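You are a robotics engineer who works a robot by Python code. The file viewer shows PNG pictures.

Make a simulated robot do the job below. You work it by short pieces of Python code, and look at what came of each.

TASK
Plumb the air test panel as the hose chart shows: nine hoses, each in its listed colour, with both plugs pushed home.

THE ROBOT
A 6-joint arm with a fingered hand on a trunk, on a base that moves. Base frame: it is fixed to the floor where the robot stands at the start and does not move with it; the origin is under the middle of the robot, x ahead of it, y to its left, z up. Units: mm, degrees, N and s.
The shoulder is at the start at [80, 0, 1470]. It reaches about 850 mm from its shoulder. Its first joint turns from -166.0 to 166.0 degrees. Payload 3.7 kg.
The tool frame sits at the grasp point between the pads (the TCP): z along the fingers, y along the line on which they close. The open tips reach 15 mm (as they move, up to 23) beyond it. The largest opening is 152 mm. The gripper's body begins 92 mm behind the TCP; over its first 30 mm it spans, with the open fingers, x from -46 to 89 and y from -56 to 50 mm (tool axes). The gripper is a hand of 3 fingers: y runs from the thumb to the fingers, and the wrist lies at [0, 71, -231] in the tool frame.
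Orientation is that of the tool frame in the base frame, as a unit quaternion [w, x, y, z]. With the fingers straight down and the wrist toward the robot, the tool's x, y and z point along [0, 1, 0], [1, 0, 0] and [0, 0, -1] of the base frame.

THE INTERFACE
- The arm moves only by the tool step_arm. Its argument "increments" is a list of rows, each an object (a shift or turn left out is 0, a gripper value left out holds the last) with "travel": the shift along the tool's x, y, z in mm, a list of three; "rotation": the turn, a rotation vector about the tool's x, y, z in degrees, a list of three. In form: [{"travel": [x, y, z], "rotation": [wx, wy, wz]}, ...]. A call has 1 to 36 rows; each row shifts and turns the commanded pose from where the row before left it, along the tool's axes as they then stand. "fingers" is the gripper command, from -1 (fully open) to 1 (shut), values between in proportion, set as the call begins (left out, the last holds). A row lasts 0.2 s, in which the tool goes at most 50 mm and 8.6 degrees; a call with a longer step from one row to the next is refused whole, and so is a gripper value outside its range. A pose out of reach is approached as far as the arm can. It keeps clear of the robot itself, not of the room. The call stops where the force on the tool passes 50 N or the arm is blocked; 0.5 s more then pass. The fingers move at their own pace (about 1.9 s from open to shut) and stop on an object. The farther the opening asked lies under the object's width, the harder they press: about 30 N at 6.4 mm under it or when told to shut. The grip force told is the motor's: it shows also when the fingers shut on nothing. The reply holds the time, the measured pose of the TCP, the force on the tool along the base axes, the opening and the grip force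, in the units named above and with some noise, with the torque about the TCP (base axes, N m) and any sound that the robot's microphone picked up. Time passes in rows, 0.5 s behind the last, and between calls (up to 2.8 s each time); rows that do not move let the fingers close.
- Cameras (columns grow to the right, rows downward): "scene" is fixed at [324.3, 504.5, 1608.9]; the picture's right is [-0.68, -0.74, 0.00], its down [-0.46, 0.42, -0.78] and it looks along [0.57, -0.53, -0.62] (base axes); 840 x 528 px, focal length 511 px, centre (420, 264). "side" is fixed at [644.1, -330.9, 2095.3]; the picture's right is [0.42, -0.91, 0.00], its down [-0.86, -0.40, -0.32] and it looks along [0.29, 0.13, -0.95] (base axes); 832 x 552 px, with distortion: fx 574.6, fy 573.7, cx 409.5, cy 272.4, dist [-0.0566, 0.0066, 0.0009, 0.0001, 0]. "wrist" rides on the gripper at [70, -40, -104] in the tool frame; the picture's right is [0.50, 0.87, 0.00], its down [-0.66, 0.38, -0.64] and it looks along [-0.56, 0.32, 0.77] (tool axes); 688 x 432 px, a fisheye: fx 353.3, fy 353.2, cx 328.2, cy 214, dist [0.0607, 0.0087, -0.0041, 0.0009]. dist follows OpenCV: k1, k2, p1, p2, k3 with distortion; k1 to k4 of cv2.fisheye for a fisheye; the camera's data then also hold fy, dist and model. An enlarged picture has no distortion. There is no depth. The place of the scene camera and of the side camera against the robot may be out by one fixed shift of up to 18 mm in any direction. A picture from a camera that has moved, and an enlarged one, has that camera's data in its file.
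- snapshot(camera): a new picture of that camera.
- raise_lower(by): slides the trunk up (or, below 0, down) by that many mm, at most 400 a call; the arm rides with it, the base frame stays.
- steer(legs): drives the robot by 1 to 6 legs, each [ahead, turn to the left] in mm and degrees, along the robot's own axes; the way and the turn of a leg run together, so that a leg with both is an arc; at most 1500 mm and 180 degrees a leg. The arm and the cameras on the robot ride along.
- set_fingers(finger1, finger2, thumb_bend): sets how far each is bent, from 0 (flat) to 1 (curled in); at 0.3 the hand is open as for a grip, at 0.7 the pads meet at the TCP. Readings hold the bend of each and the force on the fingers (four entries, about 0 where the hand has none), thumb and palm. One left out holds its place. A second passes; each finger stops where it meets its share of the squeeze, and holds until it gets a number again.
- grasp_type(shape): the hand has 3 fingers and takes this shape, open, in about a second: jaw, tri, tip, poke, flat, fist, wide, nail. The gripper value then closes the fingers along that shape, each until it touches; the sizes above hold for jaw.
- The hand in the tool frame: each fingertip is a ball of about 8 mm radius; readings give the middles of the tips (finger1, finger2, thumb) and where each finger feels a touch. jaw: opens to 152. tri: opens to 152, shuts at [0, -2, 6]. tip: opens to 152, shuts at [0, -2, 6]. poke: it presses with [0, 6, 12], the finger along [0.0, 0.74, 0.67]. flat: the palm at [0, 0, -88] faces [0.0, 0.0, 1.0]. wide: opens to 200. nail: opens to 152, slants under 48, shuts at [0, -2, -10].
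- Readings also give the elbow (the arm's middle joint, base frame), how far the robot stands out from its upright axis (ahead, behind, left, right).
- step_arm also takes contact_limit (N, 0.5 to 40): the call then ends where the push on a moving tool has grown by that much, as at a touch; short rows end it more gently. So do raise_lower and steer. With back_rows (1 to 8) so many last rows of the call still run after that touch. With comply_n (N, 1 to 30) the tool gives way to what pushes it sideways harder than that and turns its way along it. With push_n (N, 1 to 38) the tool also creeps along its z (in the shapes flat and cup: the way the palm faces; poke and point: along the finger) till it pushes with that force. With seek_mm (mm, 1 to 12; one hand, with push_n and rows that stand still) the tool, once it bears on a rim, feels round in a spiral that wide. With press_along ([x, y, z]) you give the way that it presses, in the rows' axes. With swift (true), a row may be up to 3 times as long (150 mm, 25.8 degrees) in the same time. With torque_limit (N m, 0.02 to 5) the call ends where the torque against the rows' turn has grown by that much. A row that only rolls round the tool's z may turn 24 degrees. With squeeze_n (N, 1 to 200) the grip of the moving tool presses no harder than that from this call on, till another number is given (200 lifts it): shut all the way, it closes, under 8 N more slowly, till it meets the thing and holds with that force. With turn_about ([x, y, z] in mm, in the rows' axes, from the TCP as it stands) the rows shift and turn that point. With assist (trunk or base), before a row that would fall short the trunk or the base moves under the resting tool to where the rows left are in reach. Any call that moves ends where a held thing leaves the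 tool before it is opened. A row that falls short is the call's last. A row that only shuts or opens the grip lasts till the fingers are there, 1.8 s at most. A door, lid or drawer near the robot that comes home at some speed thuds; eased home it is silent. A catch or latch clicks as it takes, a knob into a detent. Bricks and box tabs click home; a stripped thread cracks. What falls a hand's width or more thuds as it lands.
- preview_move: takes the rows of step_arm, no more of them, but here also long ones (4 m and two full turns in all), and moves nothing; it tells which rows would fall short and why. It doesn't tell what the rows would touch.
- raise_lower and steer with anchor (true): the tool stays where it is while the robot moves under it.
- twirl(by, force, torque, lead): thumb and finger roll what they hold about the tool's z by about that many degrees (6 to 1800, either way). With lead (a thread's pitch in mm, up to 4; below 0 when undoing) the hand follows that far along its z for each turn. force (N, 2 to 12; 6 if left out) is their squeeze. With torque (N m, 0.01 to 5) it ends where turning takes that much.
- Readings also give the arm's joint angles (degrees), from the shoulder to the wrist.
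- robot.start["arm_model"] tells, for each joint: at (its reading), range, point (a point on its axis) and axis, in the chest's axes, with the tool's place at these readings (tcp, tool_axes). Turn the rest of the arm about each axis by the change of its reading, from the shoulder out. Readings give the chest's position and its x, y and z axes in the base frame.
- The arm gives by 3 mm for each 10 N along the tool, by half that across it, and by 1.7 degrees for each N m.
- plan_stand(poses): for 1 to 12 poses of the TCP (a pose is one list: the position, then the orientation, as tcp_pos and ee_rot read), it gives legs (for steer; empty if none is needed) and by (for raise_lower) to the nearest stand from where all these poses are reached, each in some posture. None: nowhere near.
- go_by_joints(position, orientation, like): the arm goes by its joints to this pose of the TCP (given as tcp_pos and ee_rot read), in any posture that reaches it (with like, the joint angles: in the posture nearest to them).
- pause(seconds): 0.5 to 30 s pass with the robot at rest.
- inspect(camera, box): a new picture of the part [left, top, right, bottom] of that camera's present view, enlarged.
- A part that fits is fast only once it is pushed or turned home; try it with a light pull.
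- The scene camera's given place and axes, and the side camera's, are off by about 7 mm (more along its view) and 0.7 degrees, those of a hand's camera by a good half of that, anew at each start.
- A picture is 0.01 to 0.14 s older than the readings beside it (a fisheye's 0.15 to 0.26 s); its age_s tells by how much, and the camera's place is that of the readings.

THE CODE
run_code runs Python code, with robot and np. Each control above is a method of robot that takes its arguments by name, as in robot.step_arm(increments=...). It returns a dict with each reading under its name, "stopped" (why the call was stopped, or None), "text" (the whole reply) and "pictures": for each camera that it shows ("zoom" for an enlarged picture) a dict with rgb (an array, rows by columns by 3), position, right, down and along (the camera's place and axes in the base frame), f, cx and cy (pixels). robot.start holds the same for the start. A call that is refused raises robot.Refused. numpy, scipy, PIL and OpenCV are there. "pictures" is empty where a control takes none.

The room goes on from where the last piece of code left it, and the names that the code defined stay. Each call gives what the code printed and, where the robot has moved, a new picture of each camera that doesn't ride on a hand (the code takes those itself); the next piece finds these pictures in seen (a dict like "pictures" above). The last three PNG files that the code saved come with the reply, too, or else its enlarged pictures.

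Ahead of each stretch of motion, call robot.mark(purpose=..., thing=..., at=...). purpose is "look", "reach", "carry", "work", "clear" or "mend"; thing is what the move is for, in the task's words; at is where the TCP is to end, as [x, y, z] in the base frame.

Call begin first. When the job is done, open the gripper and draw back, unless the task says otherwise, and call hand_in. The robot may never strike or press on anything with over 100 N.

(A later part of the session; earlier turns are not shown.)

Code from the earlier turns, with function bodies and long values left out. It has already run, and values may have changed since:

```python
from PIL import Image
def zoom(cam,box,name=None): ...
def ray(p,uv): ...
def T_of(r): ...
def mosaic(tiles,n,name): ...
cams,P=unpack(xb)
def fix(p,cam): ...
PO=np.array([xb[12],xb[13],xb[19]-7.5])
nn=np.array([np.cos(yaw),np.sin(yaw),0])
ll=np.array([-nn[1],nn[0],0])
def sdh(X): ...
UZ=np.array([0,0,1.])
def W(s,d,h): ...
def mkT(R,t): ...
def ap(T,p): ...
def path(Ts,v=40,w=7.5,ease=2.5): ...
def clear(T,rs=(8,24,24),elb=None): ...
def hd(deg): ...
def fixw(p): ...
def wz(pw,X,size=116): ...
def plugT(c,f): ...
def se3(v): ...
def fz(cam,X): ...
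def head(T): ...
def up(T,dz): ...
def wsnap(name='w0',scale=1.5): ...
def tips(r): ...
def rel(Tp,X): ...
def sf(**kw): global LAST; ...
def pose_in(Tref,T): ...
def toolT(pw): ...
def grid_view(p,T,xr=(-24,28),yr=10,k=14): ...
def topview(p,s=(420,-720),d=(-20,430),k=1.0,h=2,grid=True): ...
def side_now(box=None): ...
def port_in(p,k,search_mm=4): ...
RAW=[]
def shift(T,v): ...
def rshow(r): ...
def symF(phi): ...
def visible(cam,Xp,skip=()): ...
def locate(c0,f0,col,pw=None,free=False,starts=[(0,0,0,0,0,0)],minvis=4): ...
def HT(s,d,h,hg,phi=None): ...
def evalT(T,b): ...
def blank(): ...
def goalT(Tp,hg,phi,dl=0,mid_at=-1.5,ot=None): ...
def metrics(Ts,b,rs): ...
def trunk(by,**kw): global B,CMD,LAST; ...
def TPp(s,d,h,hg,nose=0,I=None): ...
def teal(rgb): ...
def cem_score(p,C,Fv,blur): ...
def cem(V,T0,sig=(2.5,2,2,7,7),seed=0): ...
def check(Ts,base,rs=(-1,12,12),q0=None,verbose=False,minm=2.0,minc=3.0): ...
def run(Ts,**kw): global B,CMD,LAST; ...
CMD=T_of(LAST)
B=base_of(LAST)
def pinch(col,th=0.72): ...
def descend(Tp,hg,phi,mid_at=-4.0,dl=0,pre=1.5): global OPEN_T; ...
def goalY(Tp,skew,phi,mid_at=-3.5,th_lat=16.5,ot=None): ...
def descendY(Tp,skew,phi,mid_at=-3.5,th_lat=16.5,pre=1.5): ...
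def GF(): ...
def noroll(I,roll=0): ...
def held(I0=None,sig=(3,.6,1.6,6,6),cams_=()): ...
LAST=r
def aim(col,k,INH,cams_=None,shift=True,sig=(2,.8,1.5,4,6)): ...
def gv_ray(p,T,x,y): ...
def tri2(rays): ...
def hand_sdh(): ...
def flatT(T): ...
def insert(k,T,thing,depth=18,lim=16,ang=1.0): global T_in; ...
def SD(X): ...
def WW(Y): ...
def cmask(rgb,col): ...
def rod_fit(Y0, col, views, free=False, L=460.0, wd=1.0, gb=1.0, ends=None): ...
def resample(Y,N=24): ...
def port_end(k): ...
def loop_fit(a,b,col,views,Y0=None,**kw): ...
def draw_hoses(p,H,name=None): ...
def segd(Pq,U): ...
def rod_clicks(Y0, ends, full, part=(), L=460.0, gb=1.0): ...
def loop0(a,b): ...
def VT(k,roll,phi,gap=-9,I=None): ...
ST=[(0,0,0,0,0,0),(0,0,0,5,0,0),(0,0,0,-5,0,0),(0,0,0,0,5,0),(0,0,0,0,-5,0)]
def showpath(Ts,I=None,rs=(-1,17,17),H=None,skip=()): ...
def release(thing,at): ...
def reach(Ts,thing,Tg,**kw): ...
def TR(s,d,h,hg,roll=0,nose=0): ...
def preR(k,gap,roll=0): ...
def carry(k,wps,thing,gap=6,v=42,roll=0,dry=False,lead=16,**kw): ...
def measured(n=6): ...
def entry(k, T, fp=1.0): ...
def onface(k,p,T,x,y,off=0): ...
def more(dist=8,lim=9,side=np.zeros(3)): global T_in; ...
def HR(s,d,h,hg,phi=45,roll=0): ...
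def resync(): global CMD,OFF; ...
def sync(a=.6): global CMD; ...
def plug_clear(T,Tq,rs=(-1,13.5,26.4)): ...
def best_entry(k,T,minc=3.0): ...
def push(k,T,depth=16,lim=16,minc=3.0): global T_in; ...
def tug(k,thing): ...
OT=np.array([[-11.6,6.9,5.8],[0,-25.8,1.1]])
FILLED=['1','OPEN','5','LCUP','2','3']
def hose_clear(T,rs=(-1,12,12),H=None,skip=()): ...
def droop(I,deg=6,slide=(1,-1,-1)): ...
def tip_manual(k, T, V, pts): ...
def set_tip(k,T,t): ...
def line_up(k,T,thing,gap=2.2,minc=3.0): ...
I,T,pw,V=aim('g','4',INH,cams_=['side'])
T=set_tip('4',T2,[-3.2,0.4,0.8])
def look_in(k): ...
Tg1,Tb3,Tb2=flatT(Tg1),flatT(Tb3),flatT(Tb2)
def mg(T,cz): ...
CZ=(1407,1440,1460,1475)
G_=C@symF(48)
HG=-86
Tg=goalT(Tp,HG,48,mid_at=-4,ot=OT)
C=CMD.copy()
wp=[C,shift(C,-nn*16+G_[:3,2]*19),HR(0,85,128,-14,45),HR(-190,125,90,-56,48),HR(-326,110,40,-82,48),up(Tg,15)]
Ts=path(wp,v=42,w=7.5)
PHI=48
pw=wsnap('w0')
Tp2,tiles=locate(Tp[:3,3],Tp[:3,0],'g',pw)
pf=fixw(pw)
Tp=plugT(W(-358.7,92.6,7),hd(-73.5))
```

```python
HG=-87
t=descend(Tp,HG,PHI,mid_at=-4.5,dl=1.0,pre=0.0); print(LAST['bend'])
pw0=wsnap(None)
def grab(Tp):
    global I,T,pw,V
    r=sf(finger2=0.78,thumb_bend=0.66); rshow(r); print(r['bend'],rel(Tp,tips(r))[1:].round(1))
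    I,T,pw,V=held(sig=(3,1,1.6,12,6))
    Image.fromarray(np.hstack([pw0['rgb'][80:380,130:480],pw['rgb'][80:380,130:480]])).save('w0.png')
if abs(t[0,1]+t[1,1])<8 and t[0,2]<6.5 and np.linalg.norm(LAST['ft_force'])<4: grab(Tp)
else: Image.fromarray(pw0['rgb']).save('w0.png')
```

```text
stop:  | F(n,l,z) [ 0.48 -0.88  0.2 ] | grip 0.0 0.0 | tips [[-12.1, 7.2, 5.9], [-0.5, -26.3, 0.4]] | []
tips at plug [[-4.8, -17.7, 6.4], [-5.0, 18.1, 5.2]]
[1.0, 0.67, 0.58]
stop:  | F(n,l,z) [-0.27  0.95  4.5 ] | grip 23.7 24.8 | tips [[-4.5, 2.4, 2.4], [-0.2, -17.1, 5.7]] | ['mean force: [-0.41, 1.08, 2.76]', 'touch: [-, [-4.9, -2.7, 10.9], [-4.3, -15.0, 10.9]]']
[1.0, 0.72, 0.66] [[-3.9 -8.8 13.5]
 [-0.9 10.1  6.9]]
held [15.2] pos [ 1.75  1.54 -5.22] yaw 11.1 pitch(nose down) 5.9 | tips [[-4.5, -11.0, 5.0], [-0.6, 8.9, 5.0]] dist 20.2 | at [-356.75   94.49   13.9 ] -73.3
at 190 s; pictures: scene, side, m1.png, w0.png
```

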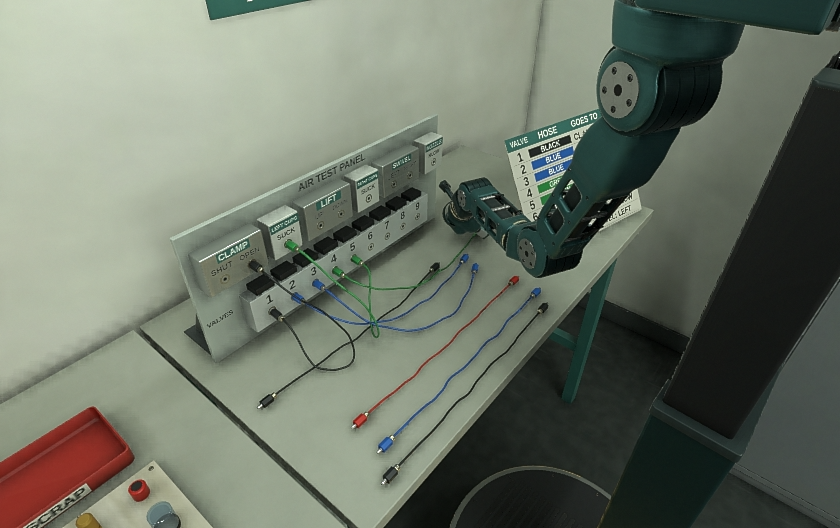

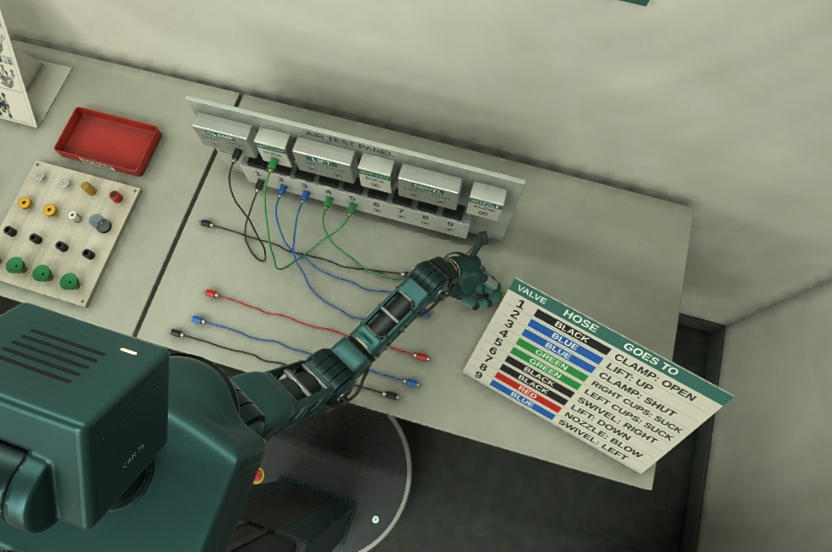

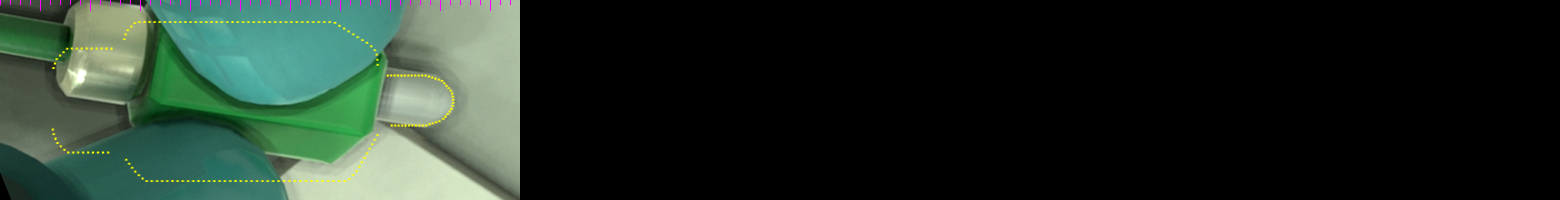

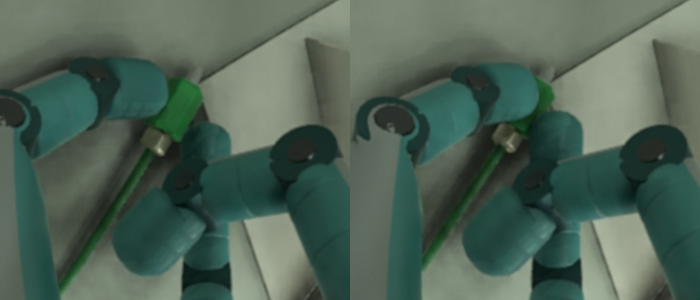

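```python
Tt=toolT(pw); best=[]
for seed in range(3):
    T_,sc=cem(V,plugT(W(-358.5,93.5,8),hd(-76)),(2,2,1.5,6,5),seed); best.append((sum(sc),T_)); print(sc,sdh(T_[:3,3]),round(head(T_),1),pose_in(GF(),np.linalg.inv(Tt)@T_))
T=max(best,key=lambda a:a[0])[1]; I=np.linalg.inv(Tt)@T
Image.fromarray(np.vstack([grid_view(V[0],T,k=14)])).save('m1.png'); Image.fromarray(V[0]['rgb']).save('a.png')
G=Tt@GF(); print(sdh(G[:3,3]),G[:3,:3].T@np.array([nn,ll,UZ]).T, rel(T,tips(LAST))[1:].round(1), rel(T,ap(T_of(LAST),[LAST['touch'][1],LAST['touch'][2]])).round(1))
```

```text
[21.2] [-357.81   94.07    9.21] -79.4 pos [ 2.79  3.32 -9.58] yaw 3.1 pitch(nose down) 1.0 roll 18.8
[21.8] [-357.64   93.95    9.4 ] -79.0 pos [ 2.64  3.38 -9.36] yaw 3.3 pitch(nose down) 0.5 roll 18.8
[21.8] [-357.64   93.93    9.45] -79.1 pos [ 2.64  3.39 -9.3 ] yaw 3.2 pitch(nose down) 0.6 roll 18.8
[-354.9    94.52   19.31] [[ 0.14 -0.99  0.01]
 [ 0.94  0.13 -0.32]
 [ 0.32  0.06  0.95]] [[-1.8 -8.  11. ]
 [-0.6 11.1  4.5]] [[ 3.2 -4.4  3.3]
 [ 1.1  7.  -0.8]]
at 190 s; pictures: m1.png, a.png
```

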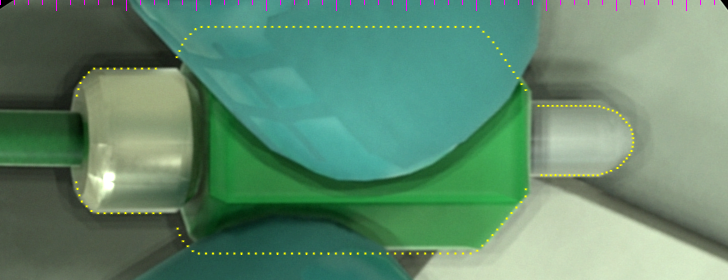

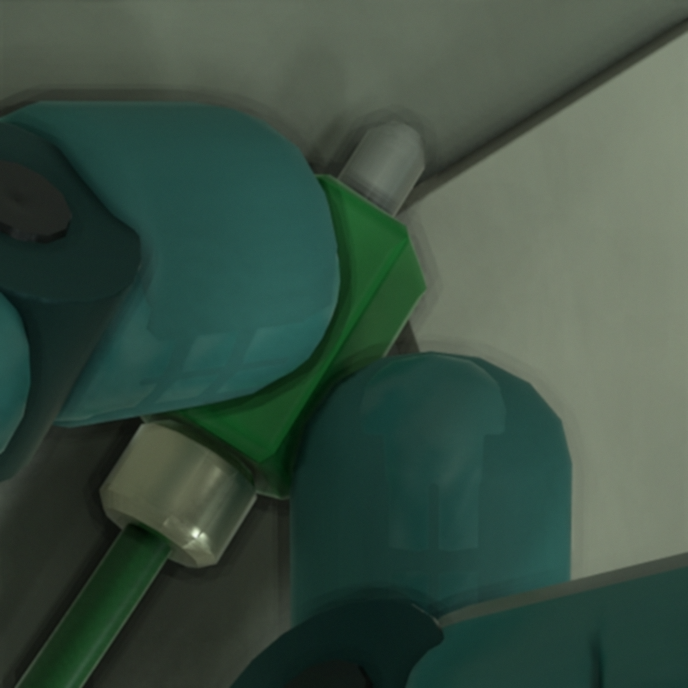

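```python
INH=I.copy()
Tq=T_of(LAST)@INH; 
def noroll(I,roll=0):
    f=I[:3,0]; l0=symF(PHI)[:3,1]; u=np.cross(f,l0); u/=np.linalg.norm(u); return mkT(np.array([f,np.cross(u,f),u]).T,I[:3,3])@se3(np.array([-roll,0,0,0,0,0.]))
wps=[shift(CMD,UZ*13+ll*3-nn*3),TR(-322,120,42,-72)]
Ts=path([CMD]+wps,v=30,w=7.5,ease=1.5); assert check(Ts,B,(-1,12,12))
B2=(B[0],B[1],B[2],1472); print(evalT(up(wps[-1],65),B2),evalT(preR('RCUP',7,15),B2))
robot.mark(purpose='carry',thing='green plug to RIGHT CUPS: SUCK',at=[float(a) for a in preR('RCUP',7,15)[:3,3]])
r=run(Ts+Ts[-1:]); rshow(r)
pw=wsnap(None); Tt=toolT(pw); V=[fixw(wz(pw,(Tt@INH)[:3,3],130))]
T,sc=cem(V,Tt@INH,(2,1.5,1.5,6,6),0); I=np.linalg.inv(Tt)@T; print(sc,pose_in(GF(),I)); Image.fromarray(grid_view(V[0],T,k=14)).save('m1.png')
```

```text
OK rows 4 margin (26.7, 3, [24.0, 6.0, 94.0, 2.0, -59.0, 98.0]) jump 8.5 {'table': (13.2, 'f2', 0)}
(26, (45.7, 'cam'), 'upper') (19, (25.2, 'f2'), 'upper')
stop:  | F(n,l,z) [-0.18  0.13 -0.1 ] | grip 19.9 21.9 | tips [[-5.2, 2.8, 1.4], [-0.2, -17.1, 5.7]] | ['touch: [-, [-4.8, -3.6, 11.1], [-4.0, -15.0, 12.9]]']
[20.4] pos [ 3.75  4.09 -9.59] yaw 5.9 pitch(nose down) -0.7 roll 19.2
at 191 s; pictures: scene, side, m1.png
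```

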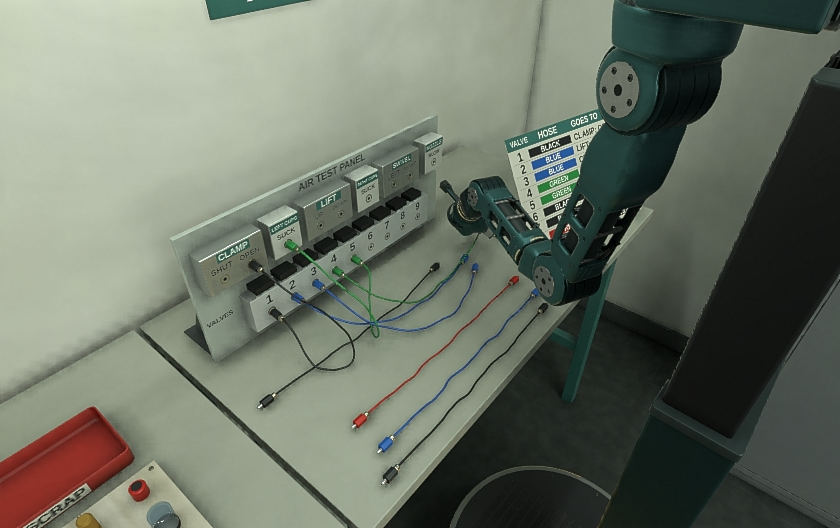

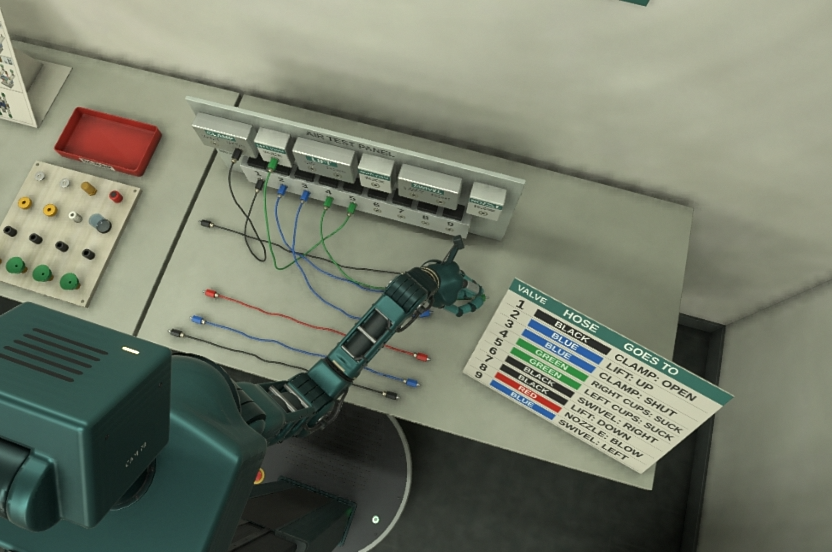

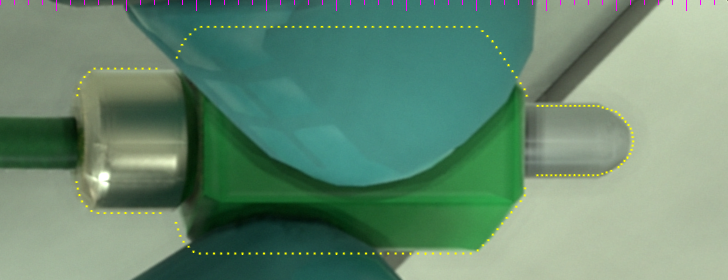

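```python
def aim(col,k,INH,cams_=None,shift=True,sig=(2,1.,1.5,4,6),cen=0.3):
    pw=wsnap(None); Tt=toolT(pw); I0=noroll(INH); G_=GF(); I0[:3,3]-=G_[:3,1]*((I0[:3,3]-G_[:3,3])@G_[:3,1])*cen; T0=Tt@I0; mid=(T0[:3,3]+P[k])/2
    if cams_ is None: cams_=[c for c in('side','scene') if visible(c,ap(T0,[19,0,0]),skip=('f2',))>-4]
    raw=wz(pw,mid,150); V=[fixw(raw)]+[fz(c,mid) for c in cams_]; RAW[:]=[raw]
    for p in V:
        try:
            c,c0,sc=port_in(p,k,2.5); e=(c-c0)/sc; print(' port off',e,end=';')
            if shift and np.linalg.norm(e)<2.2: p['cx']+=c[0]-c0[0]; p['cy']+=c[1]-c0[1]
        except Exception as ex: print(' port not found',end=';')
    Tk=plugT(P[k],nn); print(cams_); R_=[]
    for seed in(0,1):
        T,sc=cem(V,T0,sig,seed); R_.append((sum(sc),T)); print('  ',sc,'to port:',pose_in(Tk,T)[:-9],'TIP',rel(Tk,ap(T,[21,0,0])))
    T=max(R_,key=lambda a:a[0])[1]; I=np.linalg.inv(Tt)@T; print(' in pinch',pose_in(G_,I)[:-9])
    mosaic([grid_view(p,T,xr=(-22,38),yr=10,k=10) for p in V],2,'m1')
    return I,T,pw,V
def carry(k,wps,thing,gap=7,v=42,roll=0,dry=False,lead=16,**kw):
    Te=preR(k,gap,roll)
    Ts=path([CMD]+wps+[preR(k,gap+lead,roll),Te],v=v,w=7.5)
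    ok=check(Ts,B,(-1,12,12))
    if dry: showpath(Ts+[preR(k,-9,roll)],noroll(INH),(-1,12,12)); blank(); return Ts
    assert ok
    robot.mark(purpose='carry',thing=thing,at=[float(a) for a in Te[:3,3]])
    r=run(Ts+Ts[-1:],**kw); rshow(r); return r
INH=droop(I,4,(0,0,0))
r=trunk(65); rshow(r); print(B); resync()
wps=[TR(-215,120,160,-45,0,3),TR(-95,80,196,-10,6,3)]
Ts=carry('RCUP',wps,'',roll=10,dry=True)
```

```text
stop:  | F(n,l,z) [ 1.13 -0.56 -0.3 ] | grip 19.7 21.7 | tips [[-5.2, 2.8, 1.4], [-0.2, -17.1, 5.7]] | ['touch: [-, [-5.1, -3.0, 10.6], [-3.5, -14.8, 12.7]]']
(495.0, -111.7, np.float64(5.687218973762803), 1472.3)
offset [-0.5 -0.6 -0.4] [-0.1 -0.1 -0.4]
OK rows 13 margin (14.8, 10, [16.0, 7.0, 114.0, 46.0, -100.0, 58.0]) jump 7.2 {}
[-317.  121.  111.] -69 m 25 ((48.4, 'cam'), 'upper') {}
[-297.  123.  122.] -65 m 23 ((55.9, 'cam'), 'upper') {}
[-267.  124.  138.] -58 m 20 ((66.7, 'cam'), 'upper') {}
[-237.  122.  151.] -50 m 18 ((77.4, 'cam'), 'upper') {}
[-208.  119.  163.] -43 m 17 ((88.0, 'cam'), 'upper') {}
[-183.  113.  172.] -36 m 16 ((97.5, 'cam'), 'upper') {}
[-159.  106.  180.] -29 m 16 ((101.6, 'th'), 'upper') {}
[-136.   98.  187.] -22 m 17 ((97.7, 'th'), 'upper') {}
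[-113.   88.  193.] -15 m 19 ((89.7, 'f2'), 'upper') {}
[-88.  76. 197.] -8 m 18 ((75.7, 'f2'), 'upper') {}
[-65.  58. 200.] -2 m 14 ((55.6, 'f2'), 'upper') {}
[-57.  36. 200.] 0 m 15 ((33.2, 'f2'), 'upper') {}
[-58.  28. 200.] 0 m 15 ((25.1, 'f2'), 'upper') {}
[-58.  12. 200.] 0 m 16 ((9.1, 'f2'), 'upper') {}
at 192 s; pictures: scene, side, none.png
```

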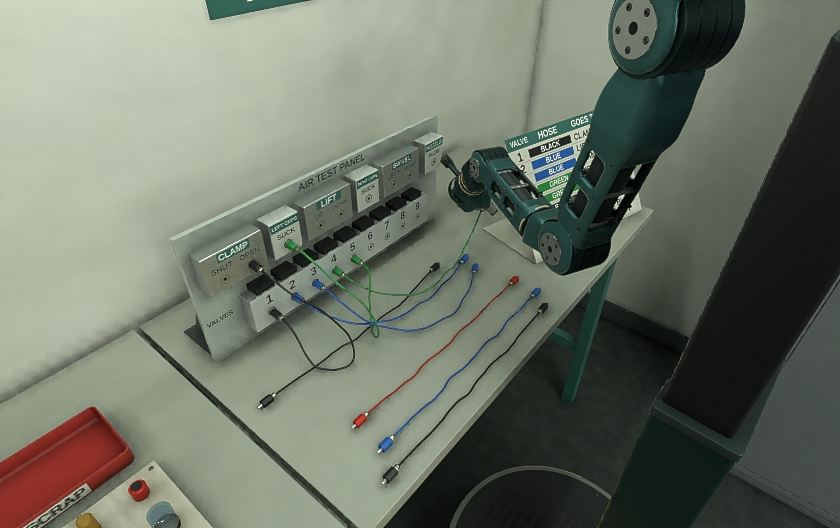

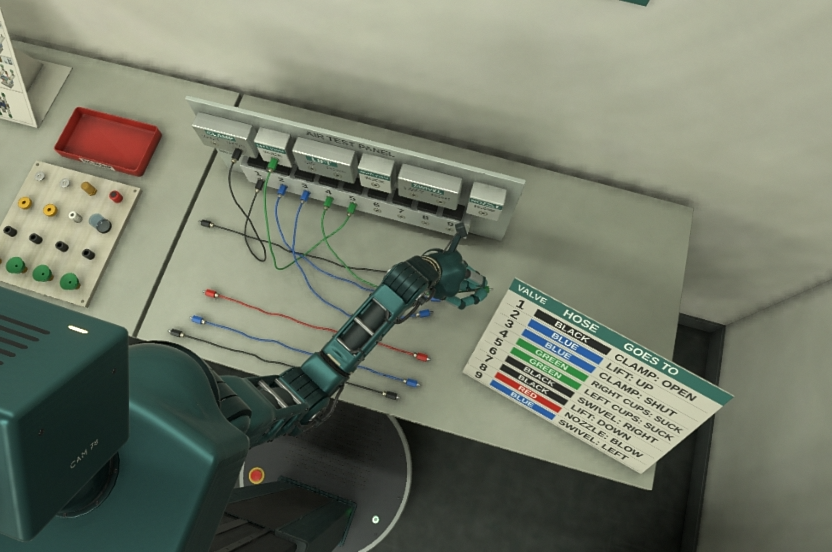

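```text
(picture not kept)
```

```python
wps=[TR(-215,120,160,-45,0,3),TR(-95,80,196,-10,0,3)]
r=carry('RCUP',wps,'green plug to RIGHT CUPS: SUCK',roll=0); resync()
I,T,pw,V=aim('g','RCUP',INH,cen=0)
```

```text
OK rows 13 margin (14.6, 10, [10.0, 7.0, 117.0, 35.0, -100.0, 58.0]) jump 7.1 {}
stop:  | F(n,l,z) [ 0.33  0.16 -0.5 ] | grip 19.2 21.1 | tips [[-3.7, 2.7, 0.9], [-0.2, -17.1, 5.7]] | ['touch: [-, [-3.6, -2.5, 10.1], [-3.3, -15.6, 12.6]]']
offset [-2.6  1.8  0.6] [ 0.3 -0.4 -0.1]
 port off [-1.   -0.45]; port off [-3.62  1.36]; port off [0.01 0.04];['side', 'scene']
   [21.5, 15.8, 8.1] to port: pos [-30.04   1.8    0.53] yaw -2.0 pitch(nose down) 0.4 TIP [-9.05  1.06  0.37]
   [21.5, 15.8, 8.2] to port: pos [-30.02   1.78   0.48] yaw -2.0 pitch(nose down) 0.4 TIP [-9.03  1.06  0.35]
 in pinch pos [  4.91   3.17 -11.08] yaw 2.9 pitch(nose down) -2.7
at 196 s; pictures: scene, side, m1.png
```

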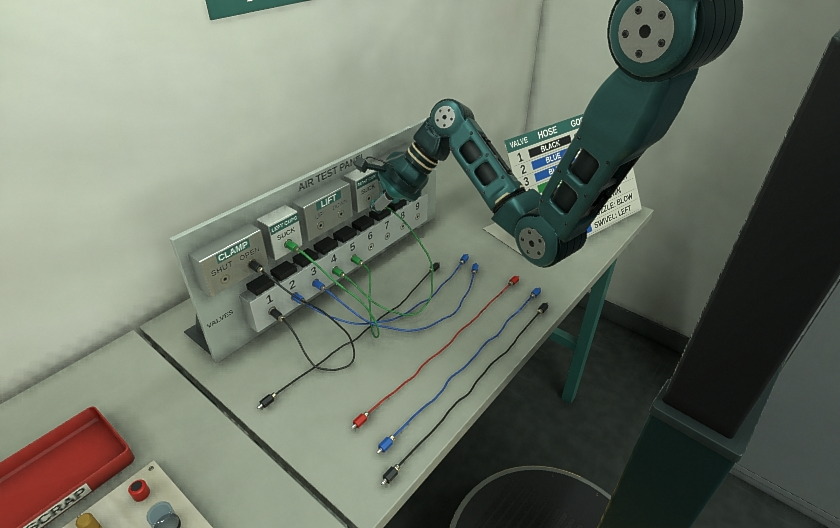

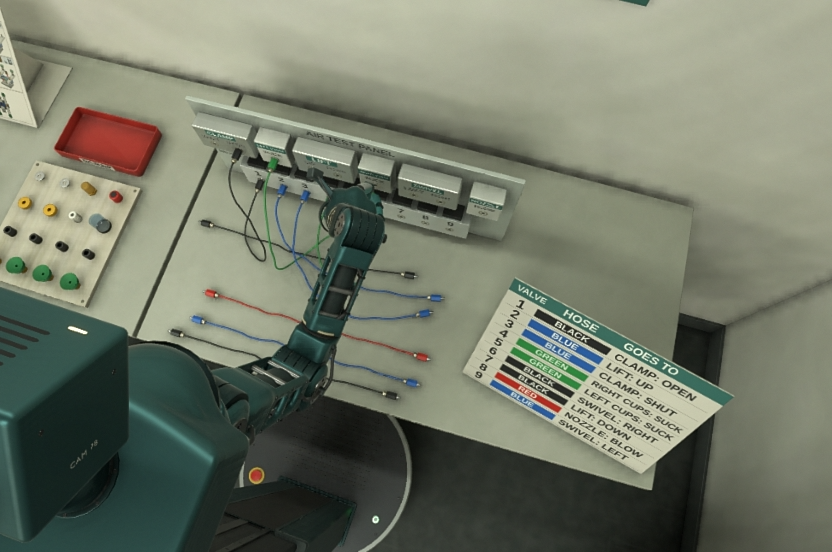

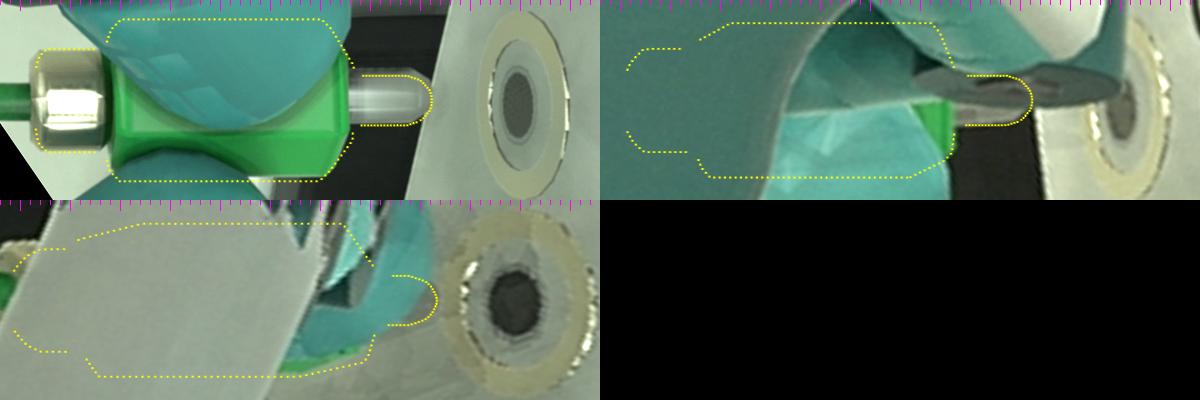

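```python
INH=I.copy()
line_up('RCUP',T,'the green plug')
I,T,pw,V=aim('g','RCUP',INH,cen=0)
```

```text
pitch err -1.1 yaw err 1.7 side shift 0.0
fp 1 ((8.7, 'f2'), 'upper') margin 15.2 {}
stop:  | F(n,l,z) [ 0.51  0.03 -0.8 ] | grip 19.4 21.2 | tips [[-4.3, 1.8, 0.7], [-0.2, -17.1, 5.7]] | ['touch: [-, [-4.4, -2.8, 10.3], [-2.6, -15.0, 12.6]]']
 port off [-0.69 -0.07]; port off [ 2.24 -2.35]; port off [-0.09  0.  ];['side', 'scene']
   [17.1, 15.4, 8.5] to port: pos [-21.59  -2.78  -1.78] yaw 2.8 pitch(nose down) -0.5 TIP [-0.61 -1.77 -1.61]
   [17.1, 15.4, 8.5] to port: pos [-21.57  -2.77  -1.77] yaw 2.8 pitch(nose down) -0.4 TIP [-0.6  -1.75 -1.62]
 in pinch pos [  5.99   3.54 -12.85] yaw 7.5 pitch(nose down) -4.7
at 197 s; pictures: scene, side, m1.png
```

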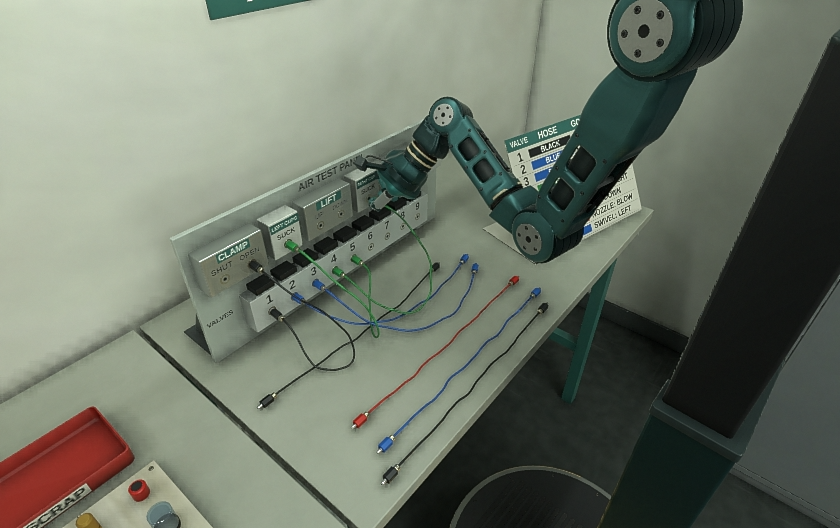

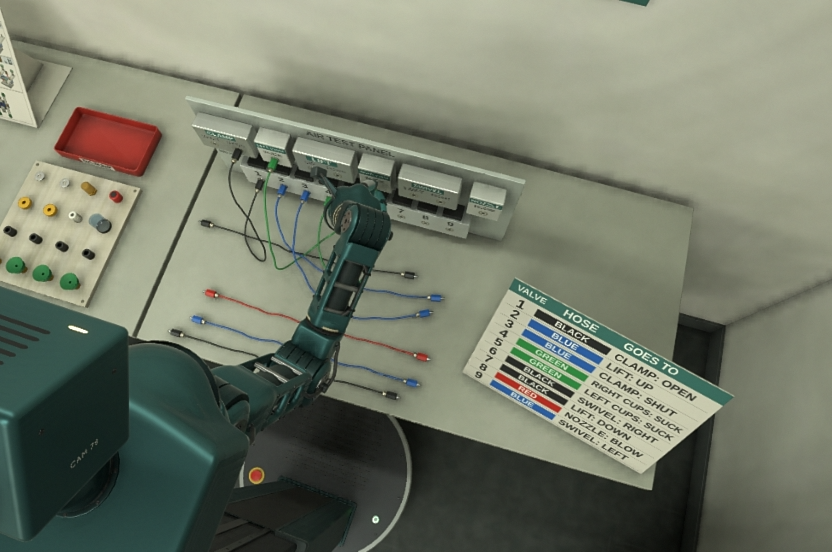

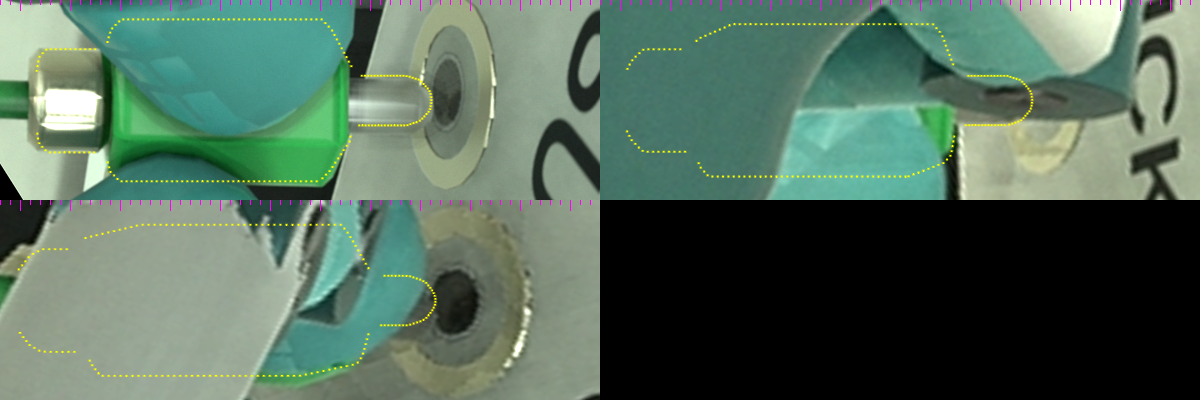

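```python
T2=T.copy(); T2[:3,:3]=(T_of(LAST)@INH)[:3,:3]; T2=set_tip('RCUP',T2,[-1.7,-.9,.6])
def big(T2,V,xr=(0,32)): Image.fromarray(np.hstack([grid_view(p,T2,xr=xr,yr=11,k=15) for p in V])).save('m1.png')
big(T2,V)
```

```text
at 197 s; pictures: m1.png
```

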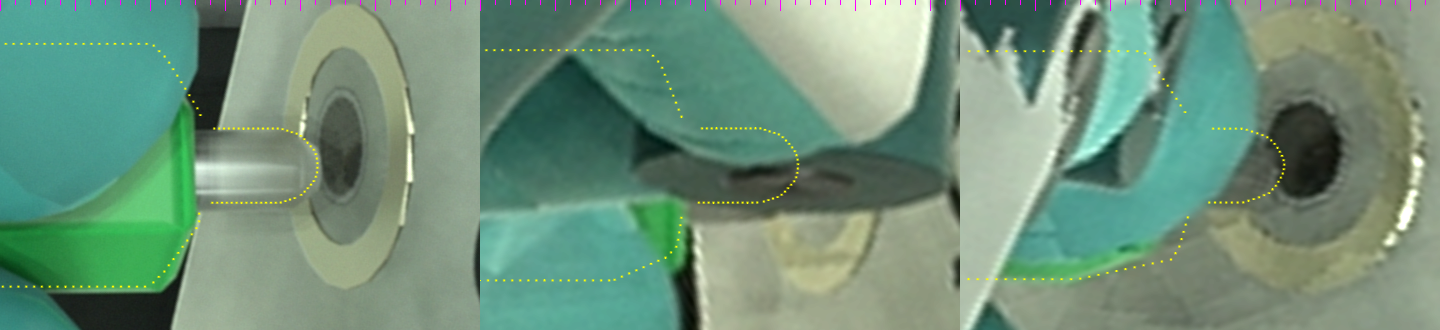

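```python
T=set_tip('RCUP',T2,[-1.5,-1.5,.4])
ok=push('RCUP',T,depth=5,lim=7); print(ok)
pw=wsnap(None); V=[fixw(wz(pw,P['RCUP']-8*nn,150)),fz('scene',P['RCUP'])]; big(set_tip('RCUP',T2,[3,0,0]),V)
```

```text
pitch err -0.1 yaw err 0.0 side shift 0.0
fp 1 ((6.8, 'f2'), 'upper') margin 15.5 {}
STOPPED stopped in row 5: the held thing left the tool; the commanded pose is now the measured one
stop: stopped in row 5: the held thing left the tool; the commande | F(n,l,z) [-0.14 -0.28  0.  ] | grip 0.1 0.0 | tips [[9.9, -5.8, -10.3], [-0.2, -11.3, 2.6]] | []
f1 force 0.0 tip depth by TCP 1.6
False
at 198 s; pictures: scene, side, m1.png
```

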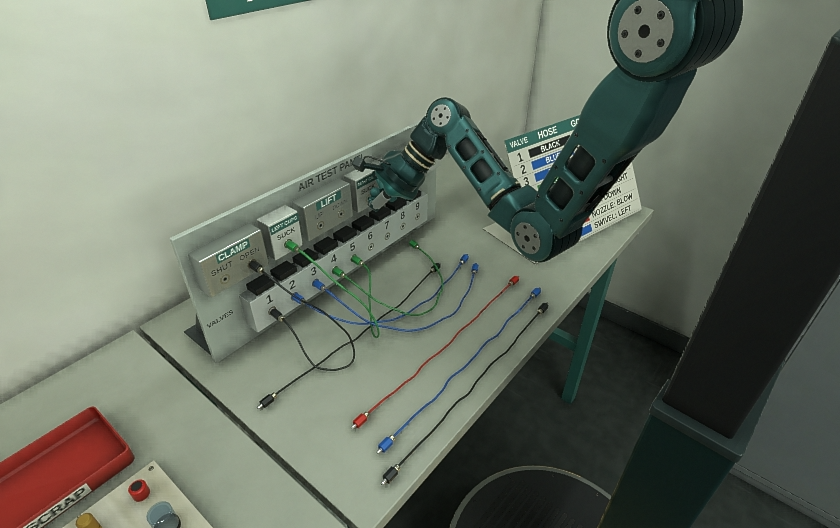

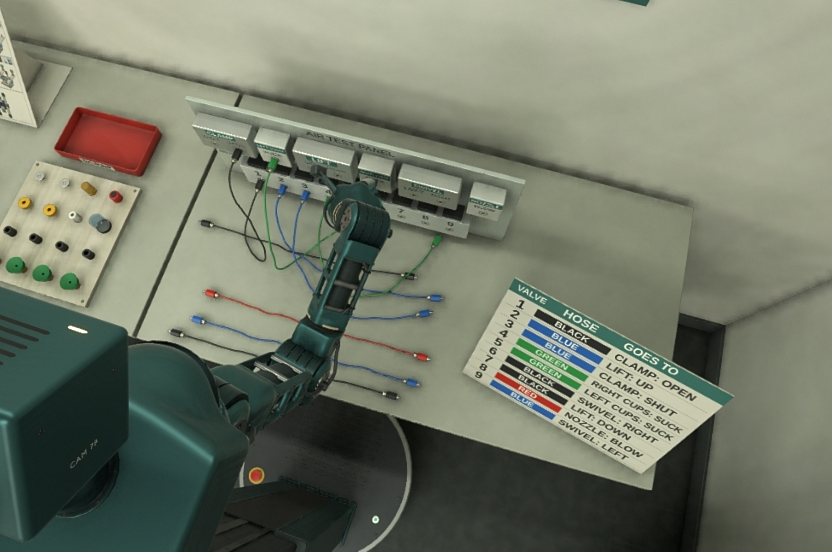

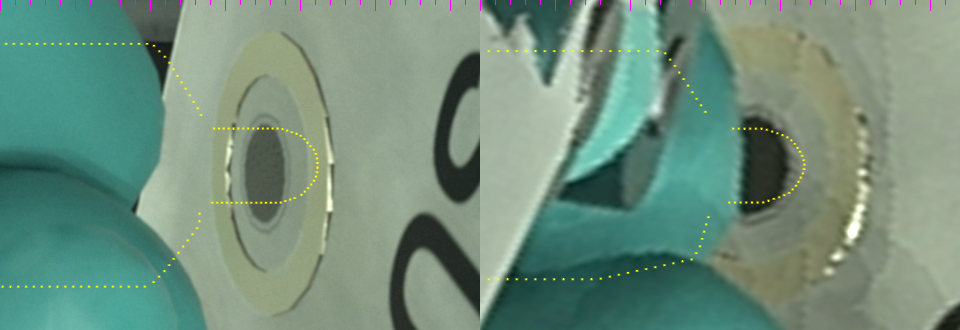

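```python
print(LAST['text'][-900:])
robot.mark(purpose='mend',thing='green plug that fell to the bench',at=[float(a) for a in T_of(LAST)[:3,3]])
r=sf(finger2=0.672,thumb_bend=0.58); rshow(r); print(r['bend'])
vb=side_now([330,190,530,322]); va=fix(zoom('scene',[340,200,500,340]),'scene')
Image.fromarray(va['rgb']).save('a.png'); Image.fromarray(topview(vb,s=(60,-400),d=(-40,260),k=2.2)).save('t0.png')
```

```text
time_s: 198.1
tcp_pos: [1065.7, -63.2, 1063.5]
ee_rot: [0.098, 0.892, 0.242, 0.369]
ft_force: [-0.1, -0.3, 0.0]
moment: [0.0, 0.03, 0.02]
finger_gap: 38.3
finger_force: 0.1
shape: fingers
bend: [1.0, 0.81, 0.67]
finger forces: [0.0, 0.1, 0.1, 0.1, 0.0, 0.1]
fingertips: [[-19.5, -11.1, -47.7], [9.9, -5.8, -10.3], [-0.2, -11.3, 2.6]]
joint angles: [9.2, 13.0, 0.0, 107.9, 35.8, -99.2, 55.1]
elbow: [686.1, -108.8, 1147.7]
joints allow a turn about the tool's z of: [100.0, -30.0]
trunk travel left (down, up): [-833.0, 7.0]
robot x, y, heading: [494.4, -113.0, 5.7]
stands out: [585.0, 268.0, 304.0, 304.0]
chest position: [494.8, -111.6, 1472.2]
chest axes: [[0.9951, 0.0991, 0.0001], [-0.0991, 0.9951, 0.0], [-0.0001, 0.0, 1.0]]
stopped in row 5: the held thing left the tool; the commanded pose is now the measured one
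stop:  | F(n,l,z) [-0.31 -0.06 -0.5 ] | grip 0.0 0.1 | tips [[-12.1, 7.1, 6.2], [-0.1, -25.9, 0.7]] | ['mean force: [-0.09, -0.05, 0.0]']
[1.0, 0.67, 0.58]
at 199 s; pictures: scene, side, a.png, t0.png
```

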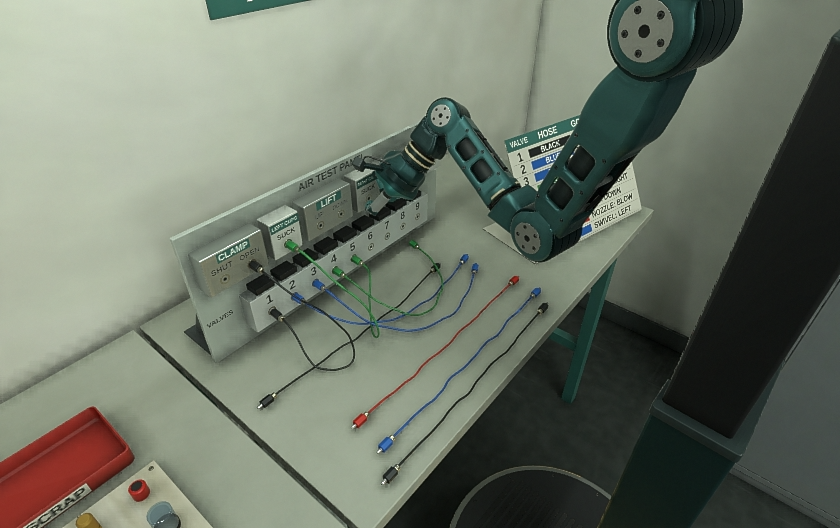

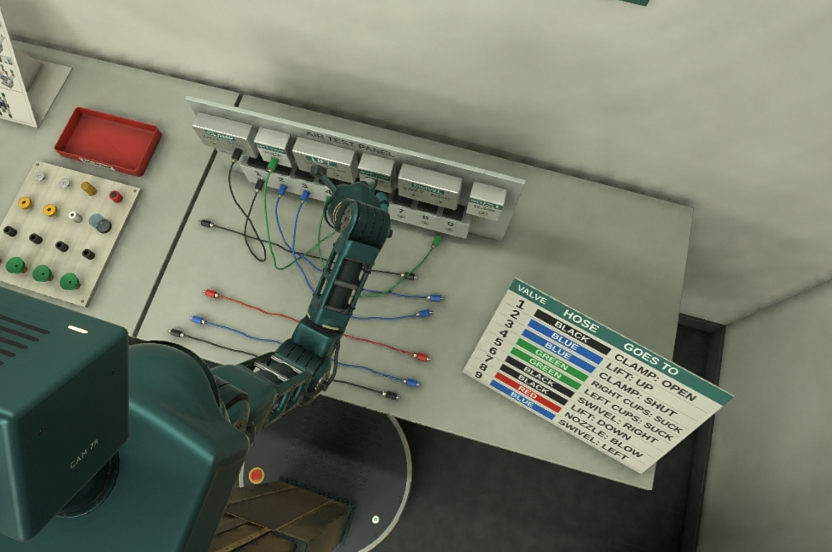

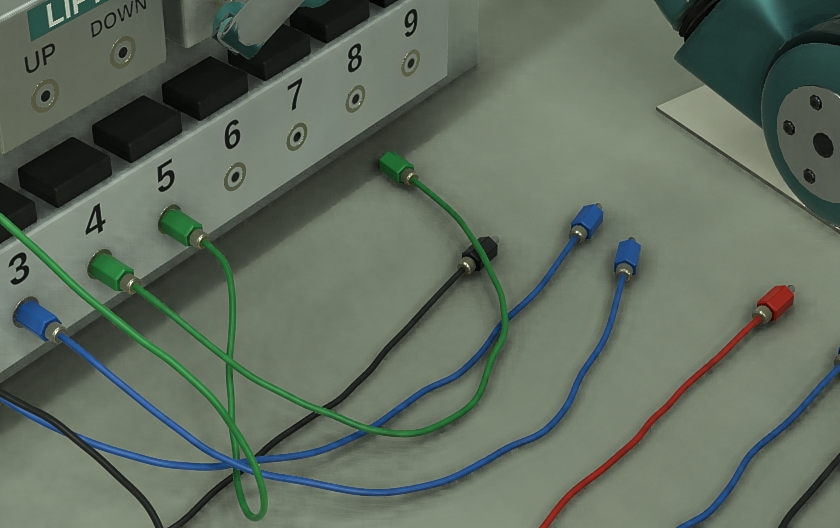

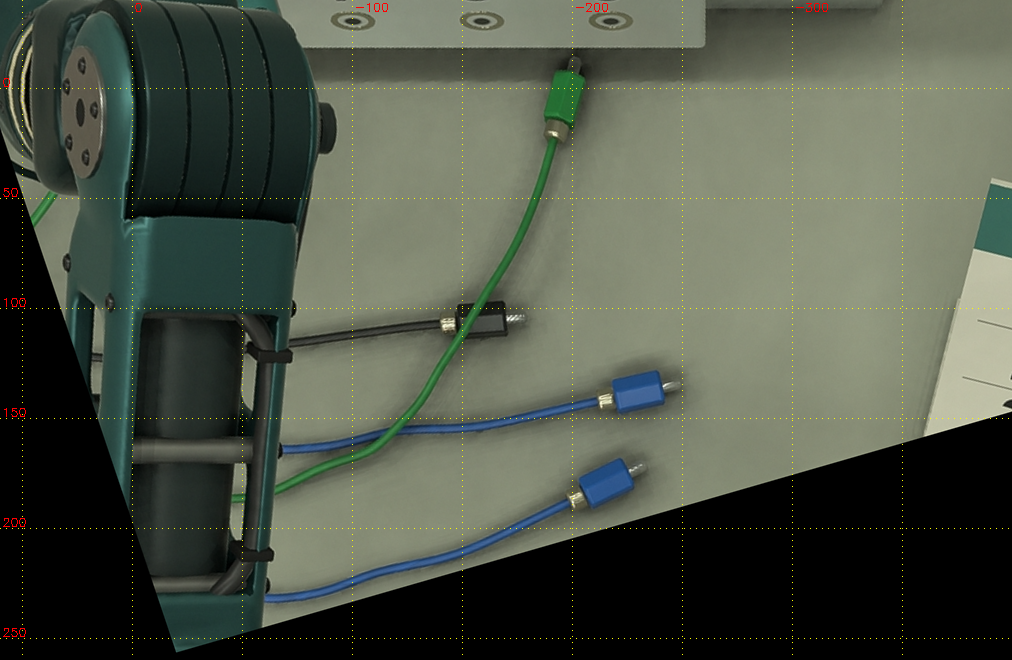

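```python
Tp,t1=locate(W(-197,7,7),hd(-13),'g',starts=ST,free=True); mosaic(t1,3,'m1'); Tp=flatT(Tp)
OT=np.array(LAST['fingertips'][1:])
for phi in(48,52,55):
    for hg in(0,-13,-25):
        G=goalT(Tp,hg,phi,mid_at=-4,ot=OT); print(phi,hg,[mg(G,cz) for cz in CZ],evalT(G,B),clear(up(G,15),(-1,14,26))['manif'],clear(G,(-1,14,26))['table'])
```

```text
plug at [-196.64    7.76    7.75] heading -15.0 roll,pitch [8.2  3.31] ['side', 'scene'] [93, 68] [0.12, 0.1]
48 0 [28, 35, 28, 17] (30, (5.0, 'f1'), 'manif') (5.0, 'f1') (2.1, 'th')
48 -13 [37, 39, 41, 34] (42, (6.1, 'f1'), 'manif') (6.1, 'f1') (2.1, 'th')
48 -25 [34, 35, 37, 38] (38, (6.8, 'f1'), 'manif') (6.8, 'f1') (2.1, 'th')
52 0 [31, 37, 29, 18] (30, (9.2, 'f1'), 'manif') (9.2, 'f1') (1.7, 'th')
52 -13 [35, 37, 39, 35] (41, (10.1, 'f1'), 'manif') (10.1, 'f1') (1.7, 'th')
52 -25 [32, 33, 35, 36] (36, (10.6, 'f1'), 'manif') (10.6, 'f1') (1.7, 'th')
55 0 [33, 38, 28, 17] (29, (12.3, 'f1'), 'manif') (12.3, 'f1') (0.9, 'th')
55 -13 [34, 36, 38, 34] (39, (13.2, 'f1'), 'manif') (13.2, 'f1') (0.9, 'th')
55 -25 [31, 32, 34, 35] (35, (13.4, 'f1'), 'manif') (13.4, 'f1') (0.9, 'th')
at 199 s; pictures: m1.png
```

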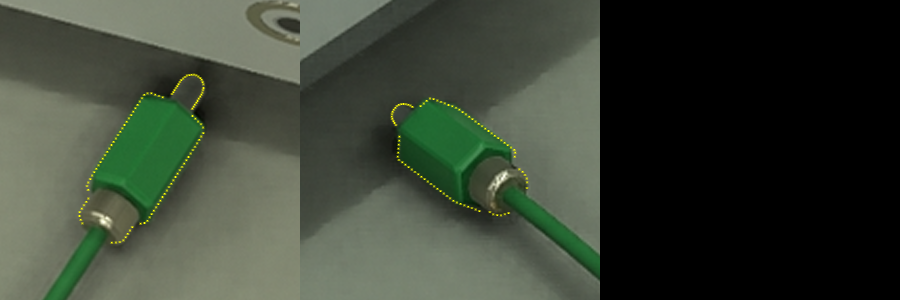

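```python
HG=-22; PHI0=PHI; Tg=goalT(Tp,HG,50,mid_at=-4,ot=OT); sync(1.0); C=CMD.copy()
wp=[C,HT(-75,55,205,-3,48),HT(-160,75,110,-15,50),HT(-186,42,40,-21,50),up(Tg,14)]
Ts=path(wp,v=42,w=7.5); showpath(Ts); PHI=50
assert check(Ts,B,(-1,17,17))
robot.mark(purpose='mend',thing='green plug that fell to the bench',at=[float(a) for a in Tg[:3,3]]); r=run(Ts+Ts[-1:]); rshow(r); resync()
pw=wsnap('w0')
Tp2,tiles=locate(Tp[:3,3],Tp[:3,0],'g',pw); mosaic(tiles,3,'m1')
print(rel(Tp,tips(LAST))[1:].round(1),LAST['bend'],LAST['joint angles'])
```

```text
sync [ 0.   0.  -0.1] [0. 0. 0.] F [-0.3 -0.1 -0.5]
[-65.  30. 206.] -7 m 15 ((23.7, 'f2'), 'upper') {}
[-72.  52. 205.] -3 m 13 ((44.2, 'f2'), 'upper') {}
[-102.   63.  188.] -5 m 15 ((56.5, 'f2'), 'upper') {}
[-127.   69.  161.] -9 m 20 ((66.2, 'f2'), 'upper') {}
[-149.   73.  130.] -13 m 22 ((68.6, 'f2'), 'manif') {}
[-165.   74.   96.] -16 m 22 ((69.1, 'th'), 'manif') {}
[-176.   60.   63.] -19 m 25 ((53.1, 'f2'), 'table') {}
[-189.   37.   36.] -21 m 30 ((26.5, 'f2'), 'table') {}
[-198.   18.   28.] -22 m 35 ((15.2, 'f1'), 'manif') {}
[-202.   11.   26.] -22 m 37 ((8.6, 'f1'), 'manif') {}
OK rows 10 margin (13.6, 1, [14.0, 8.0, 113.0, 39.0, -101.0, 48.0]) jump 12.9 {'manif': (8.6, 'f1', 9), 'solen': (22.8, 'cam', 9), 'upper': (23.7, 'f2', 0), 'table': (16.2, 'f2', 9)}
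stop:  | F(n,l,z) [-0.55 -0.33 -0.5 ] | grip 0.1 0.0 | tips [[-12.1, 7.1, 6.2], [-0.1, -25.9, 0.7]] | []
offset [-2.   0.8 -1.7] [-0.2 -0.1  0.3]
plug at [-195.02    8.06    7.19] heading -11.2 roll,pitch [ 9.24 -1.71] [] [81] [0.18]
[[ -4.1 -17.7  15.8]
 [ -8.1  17.5  14.5]] [1.0, 0.67, 0.58] [23.9, 16.2, 0.0, 59.6, 42.7, -59.5, 22.9]
at 202 s; pictures: scene, side, w0.png, m1.png
```

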